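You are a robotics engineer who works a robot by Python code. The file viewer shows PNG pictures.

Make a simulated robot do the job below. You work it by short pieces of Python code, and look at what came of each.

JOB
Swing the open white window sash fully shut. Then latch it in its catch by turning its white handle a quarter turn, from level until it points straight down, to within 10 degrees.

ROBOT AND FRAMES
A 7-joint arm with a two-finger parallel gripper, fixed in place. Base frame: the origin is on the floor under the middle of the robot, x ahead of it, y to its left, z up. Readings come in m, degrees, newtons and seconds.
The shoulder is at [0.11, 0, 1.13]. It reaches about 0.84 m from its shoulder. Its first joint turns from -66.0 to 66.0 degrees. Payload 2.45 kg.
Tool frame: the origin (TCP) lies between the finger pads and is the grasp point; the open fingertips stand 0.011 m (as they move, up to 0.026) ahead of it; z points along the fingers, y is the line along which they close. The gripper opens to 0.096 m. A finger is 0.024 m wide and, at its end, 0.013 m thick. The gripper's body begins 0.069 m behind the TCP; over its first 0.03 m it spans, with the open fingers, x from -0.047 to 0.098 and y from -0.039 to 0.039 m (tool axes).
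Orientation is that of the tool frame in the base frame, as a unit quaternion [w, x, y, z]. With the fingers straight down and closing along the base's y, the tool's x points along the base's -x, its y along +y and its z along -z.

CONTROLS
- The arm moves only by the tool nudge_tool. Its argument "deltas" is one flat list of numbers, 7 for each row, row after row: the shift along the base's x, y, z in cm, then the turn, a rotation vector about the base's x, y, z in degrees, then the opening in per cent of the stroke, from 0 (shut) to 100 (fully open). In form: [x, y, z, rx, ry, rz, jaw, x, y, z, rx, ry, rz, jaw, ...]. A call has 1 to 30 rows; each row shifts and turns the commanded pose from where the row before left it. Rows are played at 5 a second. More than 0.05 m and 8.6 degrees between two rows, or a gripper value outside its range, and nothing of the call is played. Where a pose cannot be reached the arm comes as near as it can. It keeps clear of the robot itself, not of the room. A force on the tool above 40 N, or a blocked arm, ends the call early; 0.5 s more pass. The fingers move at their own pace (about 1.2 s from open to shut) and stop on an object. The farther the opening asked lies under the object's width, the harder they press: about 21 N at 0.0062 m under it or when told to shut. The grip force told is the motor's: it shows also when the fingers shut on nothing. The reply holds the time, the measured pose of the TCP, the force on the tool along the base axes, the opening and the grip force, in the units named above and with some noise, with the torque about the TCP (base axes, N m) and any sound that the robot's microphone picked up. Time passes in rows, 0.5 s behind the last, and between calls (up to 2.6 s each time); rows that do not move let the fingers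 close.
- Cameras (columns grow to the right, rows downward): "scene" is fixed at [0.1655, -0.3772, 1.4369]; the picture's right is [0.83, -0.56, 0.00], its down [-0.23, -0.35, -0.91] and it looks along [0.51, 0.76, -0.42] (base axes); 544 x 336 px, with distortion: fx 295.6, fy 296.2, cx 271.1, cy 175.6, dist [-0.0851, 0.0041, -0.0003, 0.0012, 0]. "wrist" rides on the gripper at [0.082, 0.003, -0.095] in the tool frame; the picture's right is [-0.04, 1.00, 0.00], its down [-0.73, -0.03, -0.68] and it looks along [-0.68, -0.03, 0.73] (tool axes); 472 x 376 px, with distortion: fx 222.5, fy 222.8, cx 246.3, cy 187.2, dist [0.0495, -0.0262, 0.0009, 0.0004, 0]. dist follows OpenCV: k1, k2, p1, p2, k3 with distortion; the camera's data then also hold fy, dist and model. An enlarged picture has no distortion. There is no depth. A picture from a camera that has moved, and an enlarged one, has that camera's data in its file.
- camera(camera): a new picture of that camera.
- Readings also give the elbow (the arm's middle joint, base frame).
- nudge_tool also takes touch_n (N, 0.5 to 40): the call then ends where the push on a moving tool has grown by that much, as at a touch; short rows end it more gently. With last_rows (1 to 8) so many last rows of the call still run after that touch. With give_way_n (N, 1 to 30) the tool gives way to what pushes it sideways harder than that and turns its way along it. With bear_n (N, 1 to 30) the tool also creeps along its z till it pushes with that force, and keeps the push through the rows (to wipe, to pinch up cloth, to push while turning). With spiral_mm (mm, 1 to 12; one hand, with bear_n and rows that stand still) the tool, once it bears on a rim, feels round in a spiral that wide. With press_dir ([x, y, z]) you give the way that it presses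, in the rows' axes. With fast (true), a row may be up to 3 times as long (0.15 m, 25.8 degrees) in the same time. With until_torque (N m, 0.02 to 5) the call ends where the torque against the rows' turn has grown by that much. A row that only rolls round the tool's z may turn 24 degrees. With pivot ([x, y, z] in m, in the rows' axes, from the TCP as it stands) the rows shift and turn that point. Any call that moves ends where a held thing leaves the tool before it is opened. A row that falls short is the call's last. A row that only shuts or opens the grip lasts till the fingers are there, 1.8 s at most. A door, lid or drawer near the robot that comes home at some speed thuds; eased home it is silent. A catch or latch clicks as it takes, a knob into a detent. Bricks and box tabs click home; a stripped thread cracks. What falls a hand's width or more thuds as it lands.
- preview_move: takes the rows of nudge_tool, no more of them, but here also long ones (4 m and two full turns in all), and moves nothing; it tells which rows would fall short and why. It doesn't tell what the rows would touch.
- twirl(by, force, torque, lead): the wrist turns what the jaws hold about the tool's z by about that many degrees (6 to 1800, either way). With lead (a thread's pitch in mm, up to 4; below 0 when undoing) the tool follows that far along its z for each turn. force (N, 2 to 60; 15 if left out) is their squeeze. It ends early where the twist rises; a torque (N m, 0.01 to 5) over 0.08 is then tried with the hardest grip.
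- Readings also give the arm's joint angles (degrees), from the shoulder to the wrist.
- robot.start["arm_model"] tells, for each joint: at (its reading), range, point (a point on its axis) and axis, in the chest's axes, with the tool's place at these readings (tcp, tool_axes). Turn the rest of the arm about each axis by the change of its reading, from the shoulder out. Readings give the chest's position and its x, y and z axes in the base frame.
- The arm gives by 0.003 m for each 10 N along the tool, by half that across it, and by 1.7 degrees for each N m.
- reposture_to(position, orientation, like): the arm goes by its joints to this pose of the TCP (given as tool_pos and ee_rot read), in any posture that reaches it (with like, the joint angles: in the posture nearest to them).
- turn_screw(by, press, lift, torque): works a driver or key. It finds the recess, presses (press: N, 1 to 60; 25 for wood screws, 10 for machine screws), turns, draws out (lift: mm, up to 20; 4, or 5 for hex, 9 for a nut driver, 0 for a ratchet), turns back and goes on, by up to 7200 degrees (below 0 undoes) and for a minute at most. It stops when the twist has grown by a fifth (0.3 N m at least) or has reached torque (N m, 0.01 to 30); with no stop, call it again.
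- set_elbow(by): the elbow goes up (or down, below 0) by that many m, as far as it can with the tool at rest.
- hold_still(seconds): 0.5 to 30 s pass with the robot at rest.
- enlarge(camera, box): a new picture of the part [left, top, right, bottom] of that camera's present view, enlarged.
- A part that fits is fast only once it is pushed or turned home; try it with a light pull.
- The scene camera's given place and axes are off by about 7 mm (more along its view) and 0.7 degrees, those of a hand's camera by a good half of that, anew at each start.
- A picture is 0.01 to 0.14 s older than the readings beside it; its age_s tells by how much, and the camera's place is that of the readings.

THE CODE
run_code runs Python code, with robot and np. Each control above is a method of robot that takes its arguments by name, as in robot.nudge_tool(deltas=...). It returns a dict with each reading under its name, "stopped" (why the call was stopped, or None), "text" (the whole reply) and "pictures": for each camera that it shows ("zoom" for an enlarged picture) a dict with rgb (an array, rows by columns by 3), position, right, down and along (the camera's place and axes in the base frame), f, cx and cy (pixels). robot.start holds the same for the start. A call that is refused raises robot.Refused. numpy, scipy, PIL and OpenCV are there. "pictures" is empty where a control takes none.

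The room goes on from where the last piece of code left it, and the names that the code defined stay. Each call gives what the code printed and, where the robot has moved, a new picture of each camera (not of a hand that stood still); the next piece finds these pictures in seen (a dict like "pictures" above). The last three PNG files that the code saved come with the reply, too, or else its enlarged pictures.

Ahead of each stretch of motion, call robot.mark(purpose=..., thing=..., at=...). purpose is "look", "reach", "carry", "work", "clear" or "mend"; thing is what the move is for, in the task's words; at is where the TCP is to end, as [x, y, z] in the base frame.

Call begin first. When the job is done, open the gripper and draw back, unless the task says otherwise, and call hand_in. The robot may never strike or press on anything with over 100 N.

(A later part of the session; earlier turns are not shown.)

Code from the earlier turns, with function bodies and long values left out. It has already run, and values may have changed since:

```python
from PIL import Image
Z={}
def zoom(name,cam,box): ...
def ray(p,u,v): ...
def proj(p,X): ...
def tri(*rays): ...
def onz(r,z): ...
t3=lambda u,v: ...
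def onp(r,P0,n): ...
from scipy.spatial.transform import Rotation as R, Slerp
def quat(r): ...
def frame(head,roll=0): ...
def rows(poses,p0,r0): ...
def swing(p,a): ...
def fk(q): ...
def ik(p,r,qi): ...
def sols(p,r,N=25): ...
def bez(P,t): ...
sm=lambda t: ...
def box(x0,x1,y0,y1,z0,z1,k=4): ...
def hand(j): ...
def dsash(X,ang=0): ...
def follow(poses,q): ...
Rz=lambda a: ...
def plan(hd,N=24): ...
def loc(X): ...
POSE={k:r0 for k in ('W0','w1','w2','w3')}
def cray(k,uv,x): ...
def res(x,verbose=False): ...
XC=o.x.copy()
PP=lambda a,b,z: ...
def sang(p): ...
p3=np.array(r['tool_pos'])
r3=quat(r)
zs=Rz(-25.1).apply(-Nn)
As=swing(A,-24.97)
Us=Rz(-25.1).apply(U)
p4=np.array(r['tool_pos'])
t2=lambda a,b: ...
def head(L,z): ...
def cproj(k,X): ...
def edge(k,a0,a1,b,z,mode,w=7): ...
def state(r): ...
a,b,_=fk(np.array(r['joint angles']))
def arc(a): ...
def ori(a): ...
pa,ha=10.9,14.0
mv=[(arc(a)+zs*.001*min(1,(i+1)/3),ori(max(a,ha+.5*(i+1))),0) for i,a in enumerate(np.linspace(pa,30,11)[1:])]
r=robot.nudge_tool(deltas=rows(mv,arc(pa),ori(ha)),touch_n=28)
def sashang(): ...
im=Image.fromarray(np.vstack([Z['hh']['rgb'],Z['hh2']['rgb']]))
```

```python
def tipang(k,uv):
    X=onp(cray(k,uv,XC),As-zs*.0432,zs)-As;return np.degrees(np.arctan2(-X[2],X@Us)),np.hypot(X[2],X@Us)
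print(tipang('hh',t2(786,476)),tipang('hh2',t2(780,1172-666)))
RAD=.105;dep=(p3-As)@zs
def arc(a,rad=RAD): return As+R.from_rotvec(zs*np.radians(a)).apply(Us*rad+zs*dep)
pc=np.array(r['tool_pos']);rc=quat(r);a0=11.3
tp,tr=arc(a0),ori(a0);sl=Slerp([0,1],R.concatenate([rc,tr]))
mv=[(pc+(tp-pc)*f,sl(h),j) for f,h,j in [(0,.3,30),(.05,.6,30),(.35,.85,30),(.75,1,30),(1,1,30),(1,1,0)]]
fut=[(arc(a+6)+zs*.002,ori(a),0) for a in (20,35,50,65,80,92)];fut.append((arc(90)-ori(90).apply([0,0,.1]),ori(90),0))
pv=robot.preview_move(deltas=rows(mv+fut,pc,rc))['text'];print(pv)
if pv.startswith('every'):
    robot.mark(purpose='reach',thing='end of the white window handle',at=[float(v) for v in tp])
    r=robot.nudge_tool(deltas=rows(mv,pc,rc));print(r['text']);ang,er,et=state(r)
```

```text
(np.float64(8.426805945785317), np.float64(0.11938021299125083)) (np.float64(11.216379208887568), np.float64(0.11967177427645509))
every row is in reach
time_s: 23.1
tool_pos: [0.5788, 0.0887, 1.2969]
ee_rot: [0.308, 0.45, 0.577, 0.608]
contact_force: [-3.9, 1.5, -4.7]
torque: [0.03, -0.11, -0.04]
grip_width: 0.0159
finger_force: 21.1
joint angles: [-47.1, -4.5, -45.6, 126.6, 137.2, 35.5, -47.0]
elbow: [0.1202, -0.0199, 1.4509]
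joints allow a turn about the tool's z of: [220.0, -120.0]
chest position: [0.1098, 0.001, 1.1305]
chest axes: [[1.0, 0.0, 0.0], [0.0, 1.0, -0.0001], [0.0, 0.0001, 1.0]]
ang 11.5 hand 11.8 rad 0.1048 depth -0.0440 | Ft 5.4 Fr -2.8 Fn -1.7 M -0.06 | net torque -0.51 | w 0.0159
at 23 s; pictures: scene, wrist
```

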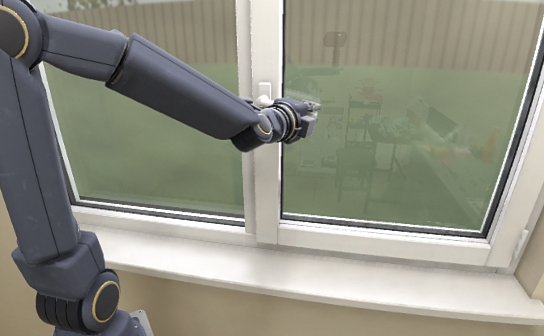

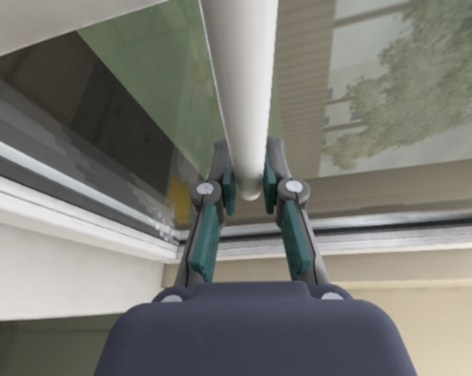

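```python
N=16;mv=[]
for i in range(1,N+1):
    a=a0+(50-a0)*i/N;lead=5*min(1,i/3)
    mv.append((arc(a)+zs*.003*min(1,i/2),ori(a-lead),0))
robot.mark(purpose='work',thing='white window handle',at=[float(v) for v in arc(90)])
r=robot.nudge_tool(deltas=rows(mv,tp,tr),touch_n=36);print(r['text']);ang,er,et=state(r)
cp,cr=mv[-1][:2]
```

```text
time_s: 26.8
tool_pos: [0.5621, 0.1077, 1.2483]
ee_rot: [0.096, 0.616, 0.485, 0.613]
contact_force: [10.8, -16.1, 12.2]
torque: [-0.31, -0.39, 0.03]
grip_width: 0.0171
finger_force: 21.0
joint angles: [-48.9, -4.0, -46.4, 129.2, 126.6, 31.9, -7.8]
elbow: [0.1253, -0.0168, 1.4531]
joints allow a turn about the tool's z of: [180.0, -160.0]
chest position: [0.1099, 0.0004, 1.1305]
chest axes: [[1.0, 0.0, -0.0001], [0.0, 1.0, 0.0005], [0.0001, -0.0005, 1.0]]
ang 41.9 hand 44.5 rad 0.1041 depth -0.0424 | Ft -21.8 Fr 6.0 Fn -3.8 M -0.50 | net torque 2.76 | w 0.0171
at 27 s; pictures: scene, wrist
```

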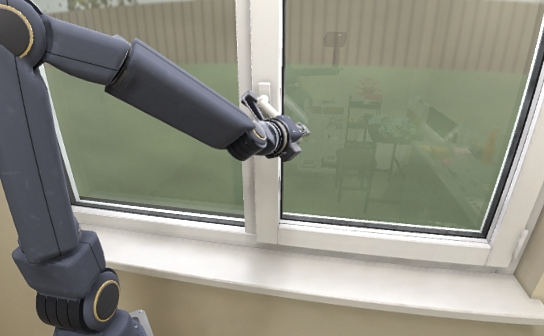

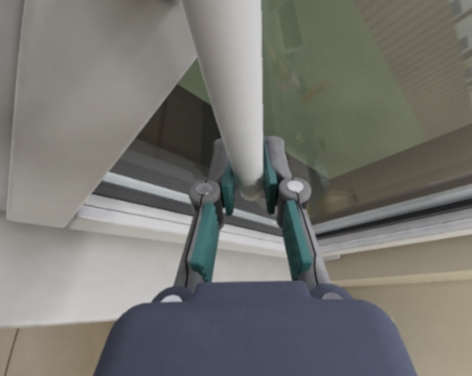

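```python
angs=list(np.linspace(50,90,16)[1:])+[92,93.5,95]
mv=[(arc(a,.1055)+zs*.003,ori(a-5.5),0) for a in angs]
r=robot.nudge_tool(deltas=rows(mv,cp,cr),touch_n=14);print(r['text']);ang,er,et=state(r)
if not r['stopped']: cp,cr=mv[-1][:2]
```

```text
time_s: 29.2
tool_pos: [0.54, 0.1302, 1.2249]
ee_rot: [-0.038, 0.693, 0.417, 0.588]
contact_force: [-5.8, 2.5, -1.0]
torque: [-0.06, -0.12, 0.04]
grip_width: 0.016
finger_force: 21.5
joint angles: [-50.6, -4.7, -46.0, 131.5, 118.5, 31.3, 16.6]
elbow: [0.1199, -0.0179, 1.4506]
joints allow a turn about the tool's z of: [150.0, -190.0]
chest position: [0.1097, 0.001, 1.1305]
chest axes: [[1.0, 0.0, 0.0], [0.0, 1.0, -0.0001], [0.0, 0.0001, 1.0]]
stopped in row 9: the force on the tool changed by as much as was asked; the commanded pose now lies on the row's line, as far along as the tool got
ang 63.7 hand 64.1 rad 0.1036 depth -0.0420 | Ft 5.7 Fr -1.7 Fn -2.3 M -0.13 | net torque -0.46 | w 0.0160
at 29 s; pictures: scene, wrist
```

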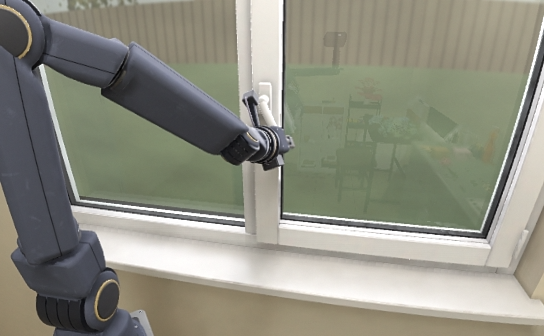

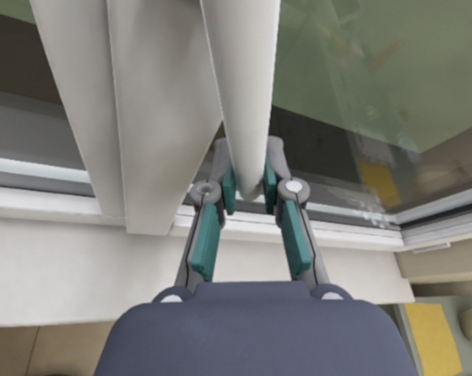

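```python
pa,ha=62.5,64.3
angs=list(np.linspace(pa,89,12)[1:])+[91,93,94.5,95.5]
mv=[(arc(a,.1045)+zs*.0015*min(1,(i+1)/3),ori(max(a-5.5,ha+.3*(i+1))),0) for i,a in enumerate(angs)]
r=robot.nudge_tool(deltas=rows(mv,arc(pa,.104),ori(ha)),touch_n=38);print(r['text']);ang,er,et=state(r)
```

```text
time_s: 32.5
tool_pos: [0.5086, 0.1605, 1.2137]
ee_rot: [-0.198, 0.766, 0.299, 0.533]
contact_force: [17.9, -15.7, 0.5]
torque: [-0.33, -0.19, 0.02]
grip_width: 0.016
finger_force: 21.1
joint angles: [-54.6, -7.7, -45.4, 133.7, 110.9, 29.8, 47.1]
elbow: [0.1099, -0.0314, 1.4528]
joints allow a turn about the tool's z of: [120.0, -220.0]
chest position: [0.1103, 0.0005, 1.1304]
chest axes: [[1.0, 0.0, -0.0005], [0.0, 1.0, 0.0004], [0.0005, -0.0004, 1.0]]
ang 88.8 hand 89.1 rad 0.1042 depth -0.0427 | Ft -23.8 Fr 0.0 Fn 1.5 M -0.37 | net torque 2.84 | w 0.0160
at 32 s; pictures: scene, wrist
```

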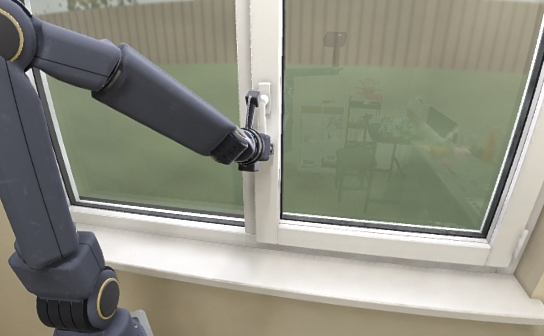

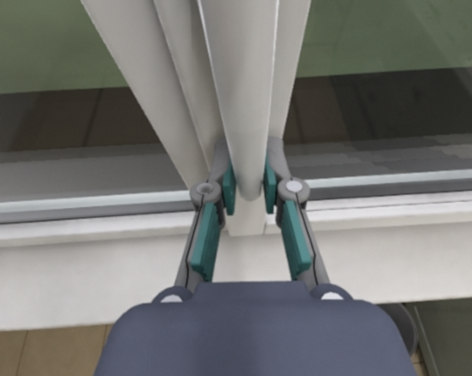

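```python
pb=np.array(r['tool_pos'])
D=[]
for a,b in [(.45,0),(.4,.15),(.1,.3)]: D+=list(-et*a-zs*b)+[0,0,0,0]
robot.mark(purpose='work',thing='white window handle (light pull to check the latch)',at=[float(v) for v in pb-zs*.0045])
r=robot.nudge_tool(deltas=[float(v) for v in D]);print(r['text']);ang,er,et=state(r)
sashang();_=zoom('chk','scene',[235,70,345,180])
```

```text
time_s: 33.4
tool_pos: [0.5077, 0.1594, 1.2142]
ee_rot: [-0.203, 0.764, 0.304, 0.531]
contact_force: [6.6, -0.6, 0.0]
torque: [-0.34, -0.17, -0.1]
grip_width: 0.016
finger_force: 20.8
joint angles: [-54.3, -7.5, -46.0, 133.5, 108.7, 31.0, 48.7]
elbow: [0.1161, -0.029, 1.4521]
joints allow a turn about the tool's z of: [120.0, -220.0]
chest position: [0.11, 0.0009, 1.1305]
chest axes: [[1.0, 0.0, -0.0002], [0.0, 1.0, 0.0], [0.0002, 0.0, 1.0]]
ang 88.7 hand 89.3 rad 0.1037 depth -0.0441 | Ft -5.1 Fr 0.1 Fn 4.2 M -0.36 | net torque 0.89 | w 0.0160
sash 556 0.205 0.0378 4e-05
chk {'position': array([ 0.1658, -0.3772,  1.4369]), 'right': array([ 0.8311, -0.5562, -0.0002]), 'down': array([-0.2314, -0.3454, -0.9095]), 'along': array([ 0.5058,  0.7559, -0.4158]), 'f': 882.3, 'cx': 214.5, 'cy': 319.4, 'age_s': 0.122, 'rgb': (333, 544, 3)}
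at 33 s; pictures: scene, wrist, chk.png
```

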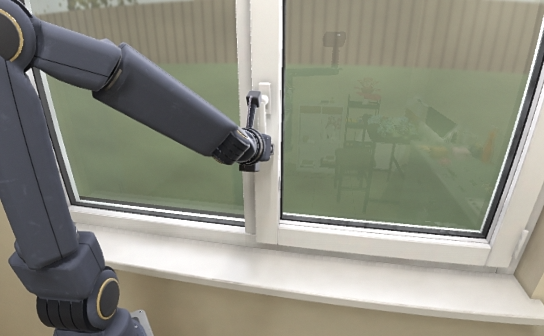

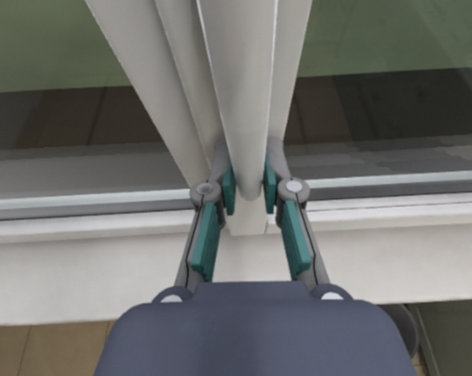

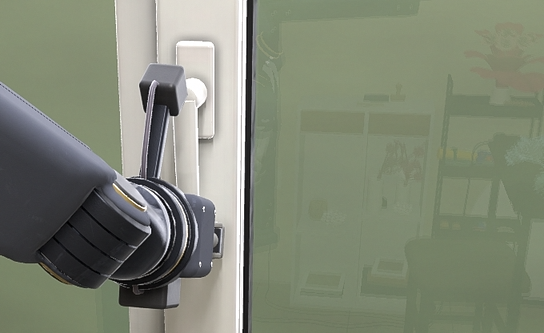

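```python
D=(list(-zs*.22)+[0,0,0,0])*2
r=robot.nudge_tool(deltas=[float(v) for v in D]);print(r['text']);ang,er,et=state(r)
sashang();_=zoom('chk','scene',[235,70,345,180])
```

```text
time_s: 34.0
tool_pos: [0.5076, 0.1594, 1.2142]
ee_rot: [-0.205, 0.763, 0.305, 0.533]
contact_force: [17.4, 7.1, 0.3]
torque: [-0.18, -0.21, -0.01]
grip_width: 0.016
finger_force: 21.0
joint angles: [-54.1, -7.5, -46.1, 133.6, 108.9, 31.5, 48.2]
elbow: [0.1161, -0.029, 1.4521]
joints allow a turn about the tool's z of: [120.0, -220.0]
chest position: [0.1112, 0.0003, 1.1308]
chest axes: [[1.0, 0.0, -0.0005], [0.0, 1.0, -0.0002], [0.0005, 0.0002, 1.0]]
ang 88.7 hand 89.3 rad 0.1037 depth -0.0442 | Ft -7.3 Fr -0.1 Fn 17.3 M -0.28 | net torque 1.03 | w 0.0160
sash 555 0.21 0.0378 4e-05
chk {'position': array([ 0.1662, -0.3769,  1.4369]), 'right': array([ 0.8311, -0.5562, -0.0003]), 'down': array([-0.2317, -0.3456, -0.9093]), 'along': array([ 0.5056,  0.7558, -0.4161]), 'f': 882.3, 'cx': 214.5, 'cy': 319.4, 'age_s': 0.121, 'rgb': (333, 544, 3)}
at 34 s; pictures: scene, wrist, chk.png
```

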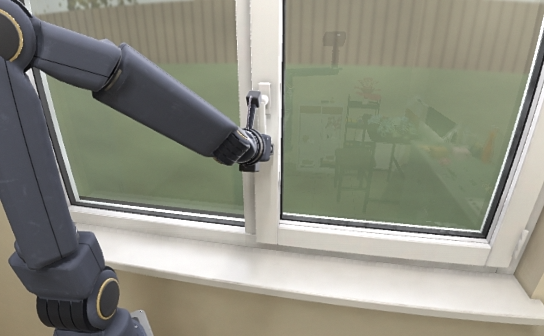

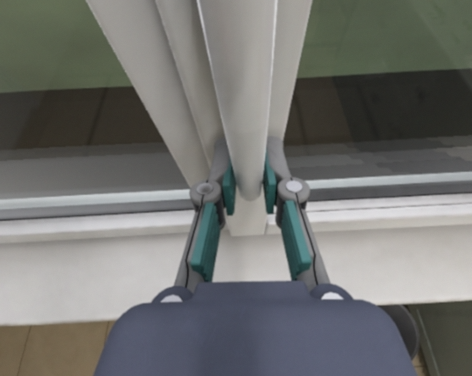

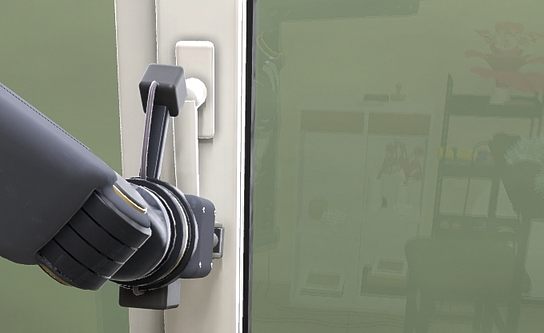

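```python
zt=quat(r).apply([0,0,1])
D1=(list(zs*.36-et*.08)+[0,0,0,0])*3
D2=[0,0,0,0,0,0,55]
for s_,j in [(1,70),(2.2,85),(3,100),(2.8,100),(1.5,100),(.5,100)]: D2+=list(-zt*s_)+[0,0,0,j]
pv=robot.preview_move(deltas=[float(v) for v in D1+D2])['text'];print(pv)
if pv.startswith('every'):
    robot.mark(purpose='work',thing='white window sash',at=[float(v) for v in pb])
    r=robot.nudge_tool(deltas=[float(v) for v in D1]);state(r)
    robot.mark(purpose='clear',thing='white window handle',at=[float(v) for v in pb-zt*.11])
    r=robot.nudge_tool(deltas=[float(v) for v in D2]);print(r['text'])
    sashang();_=zoom('fin','scene',[235,70,315,170]);_=zoom('finw','wrist',[140,0,350,180])
```

```text
every row is in reach
ang 88.3 hand 89.3 rad 0.1038 depth -0.0427 | Ft 1.1 Fr -0.2 Fn -10.2 M -0.38 | net torque 0.26 | w 0.0160
time_s: 38.7
tool_pos: [0.4343, 0.0931, 1.2516]
ee_rot: [-0.21, 0.763, 0.307, 0.528]
contact_force: [-0.2, 0.8, 0.0]
torque: [0.01, -0.01, -0.01]
grip_width: 0.0954
finger_force: 0.0
joint angles: [-39.1, -30.1, -37.5, 139.1, 69.7, 27.9, 79.2]
elbow: [0.008, -0.1024, 1.4191]
joints allow a turn about the tool's z of: [100.0, -120.0]
chest position: [0.1095, -0.0001, 1.1303]
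chest axes: [[1.0, 0.0, 0.0], [0.0, 1.0, 0.0], [0.0, 0.0, 1.0]]
sash 553 0.068 0.0378 4e-05
fin {'position': array([ 0.1655, -0.3772,  1.4369]), 'right': array([ 0.831 , -0.5562,  0.    ]), 'down': array([-0.2312, -0.3454, -0.9095]), 'along': array([ 0.5059,  0.7559, -0.4156]), 'f': 973.5, 'cx': 259.0, 'cy': 351.2, 'age_s': 0.121, 'rgb': (333, 544, 3)}
finw {'position': array([0.394 , 0.0491, 1.3616]), 'right': array([ 0.6783, -0.7341, -0.034 ]), 'down': array([-0.6675, -0.5961, -0.4462]), 'along': array([ 0.3073,  0.3253, -0.8943]), 'f': 475.1, 'cx': 238.8, 'cy': 391.5, 'age_s': 0.123, 'rgb': (376, 472, 3)}
at 39 s; pictures: scene, wrist, fin.png, finw.png
```

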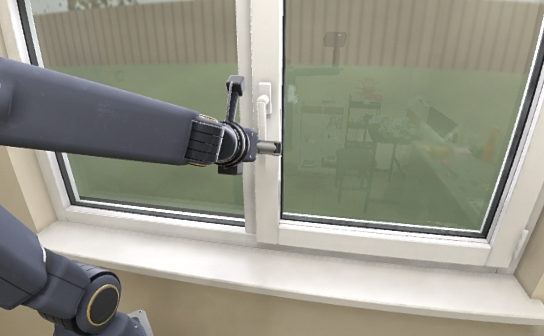

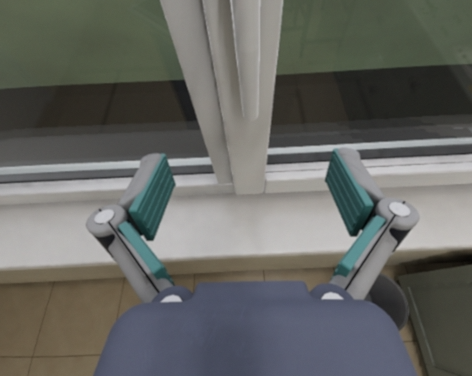

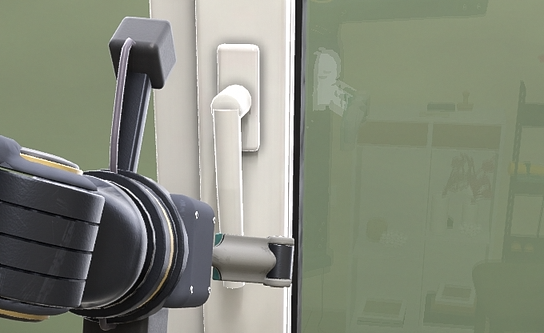

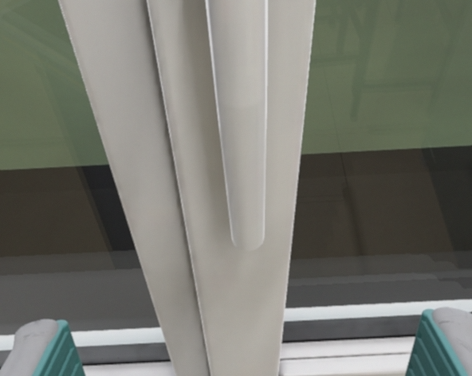

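```python
POSE['finw']=quat(r)
for k,a,b in [('fin',(226.5,115),(231,230)),('finw',(236.5,2),(248,235))]:
    d=onp(cray(k,b,XC),As-zs*.0432,zs)-onp(cray(k,a,XC),As-zs*.0432,zs);print(k,np.degrees(np.arctan2(-d[2],d@Us)))
```

```text
fin 88.59321756346577
finw 88.49258882270212
at 39 s; pictures: none, as the robot has not moved
```

Request:
hand_in()

```text
Handed in.
```

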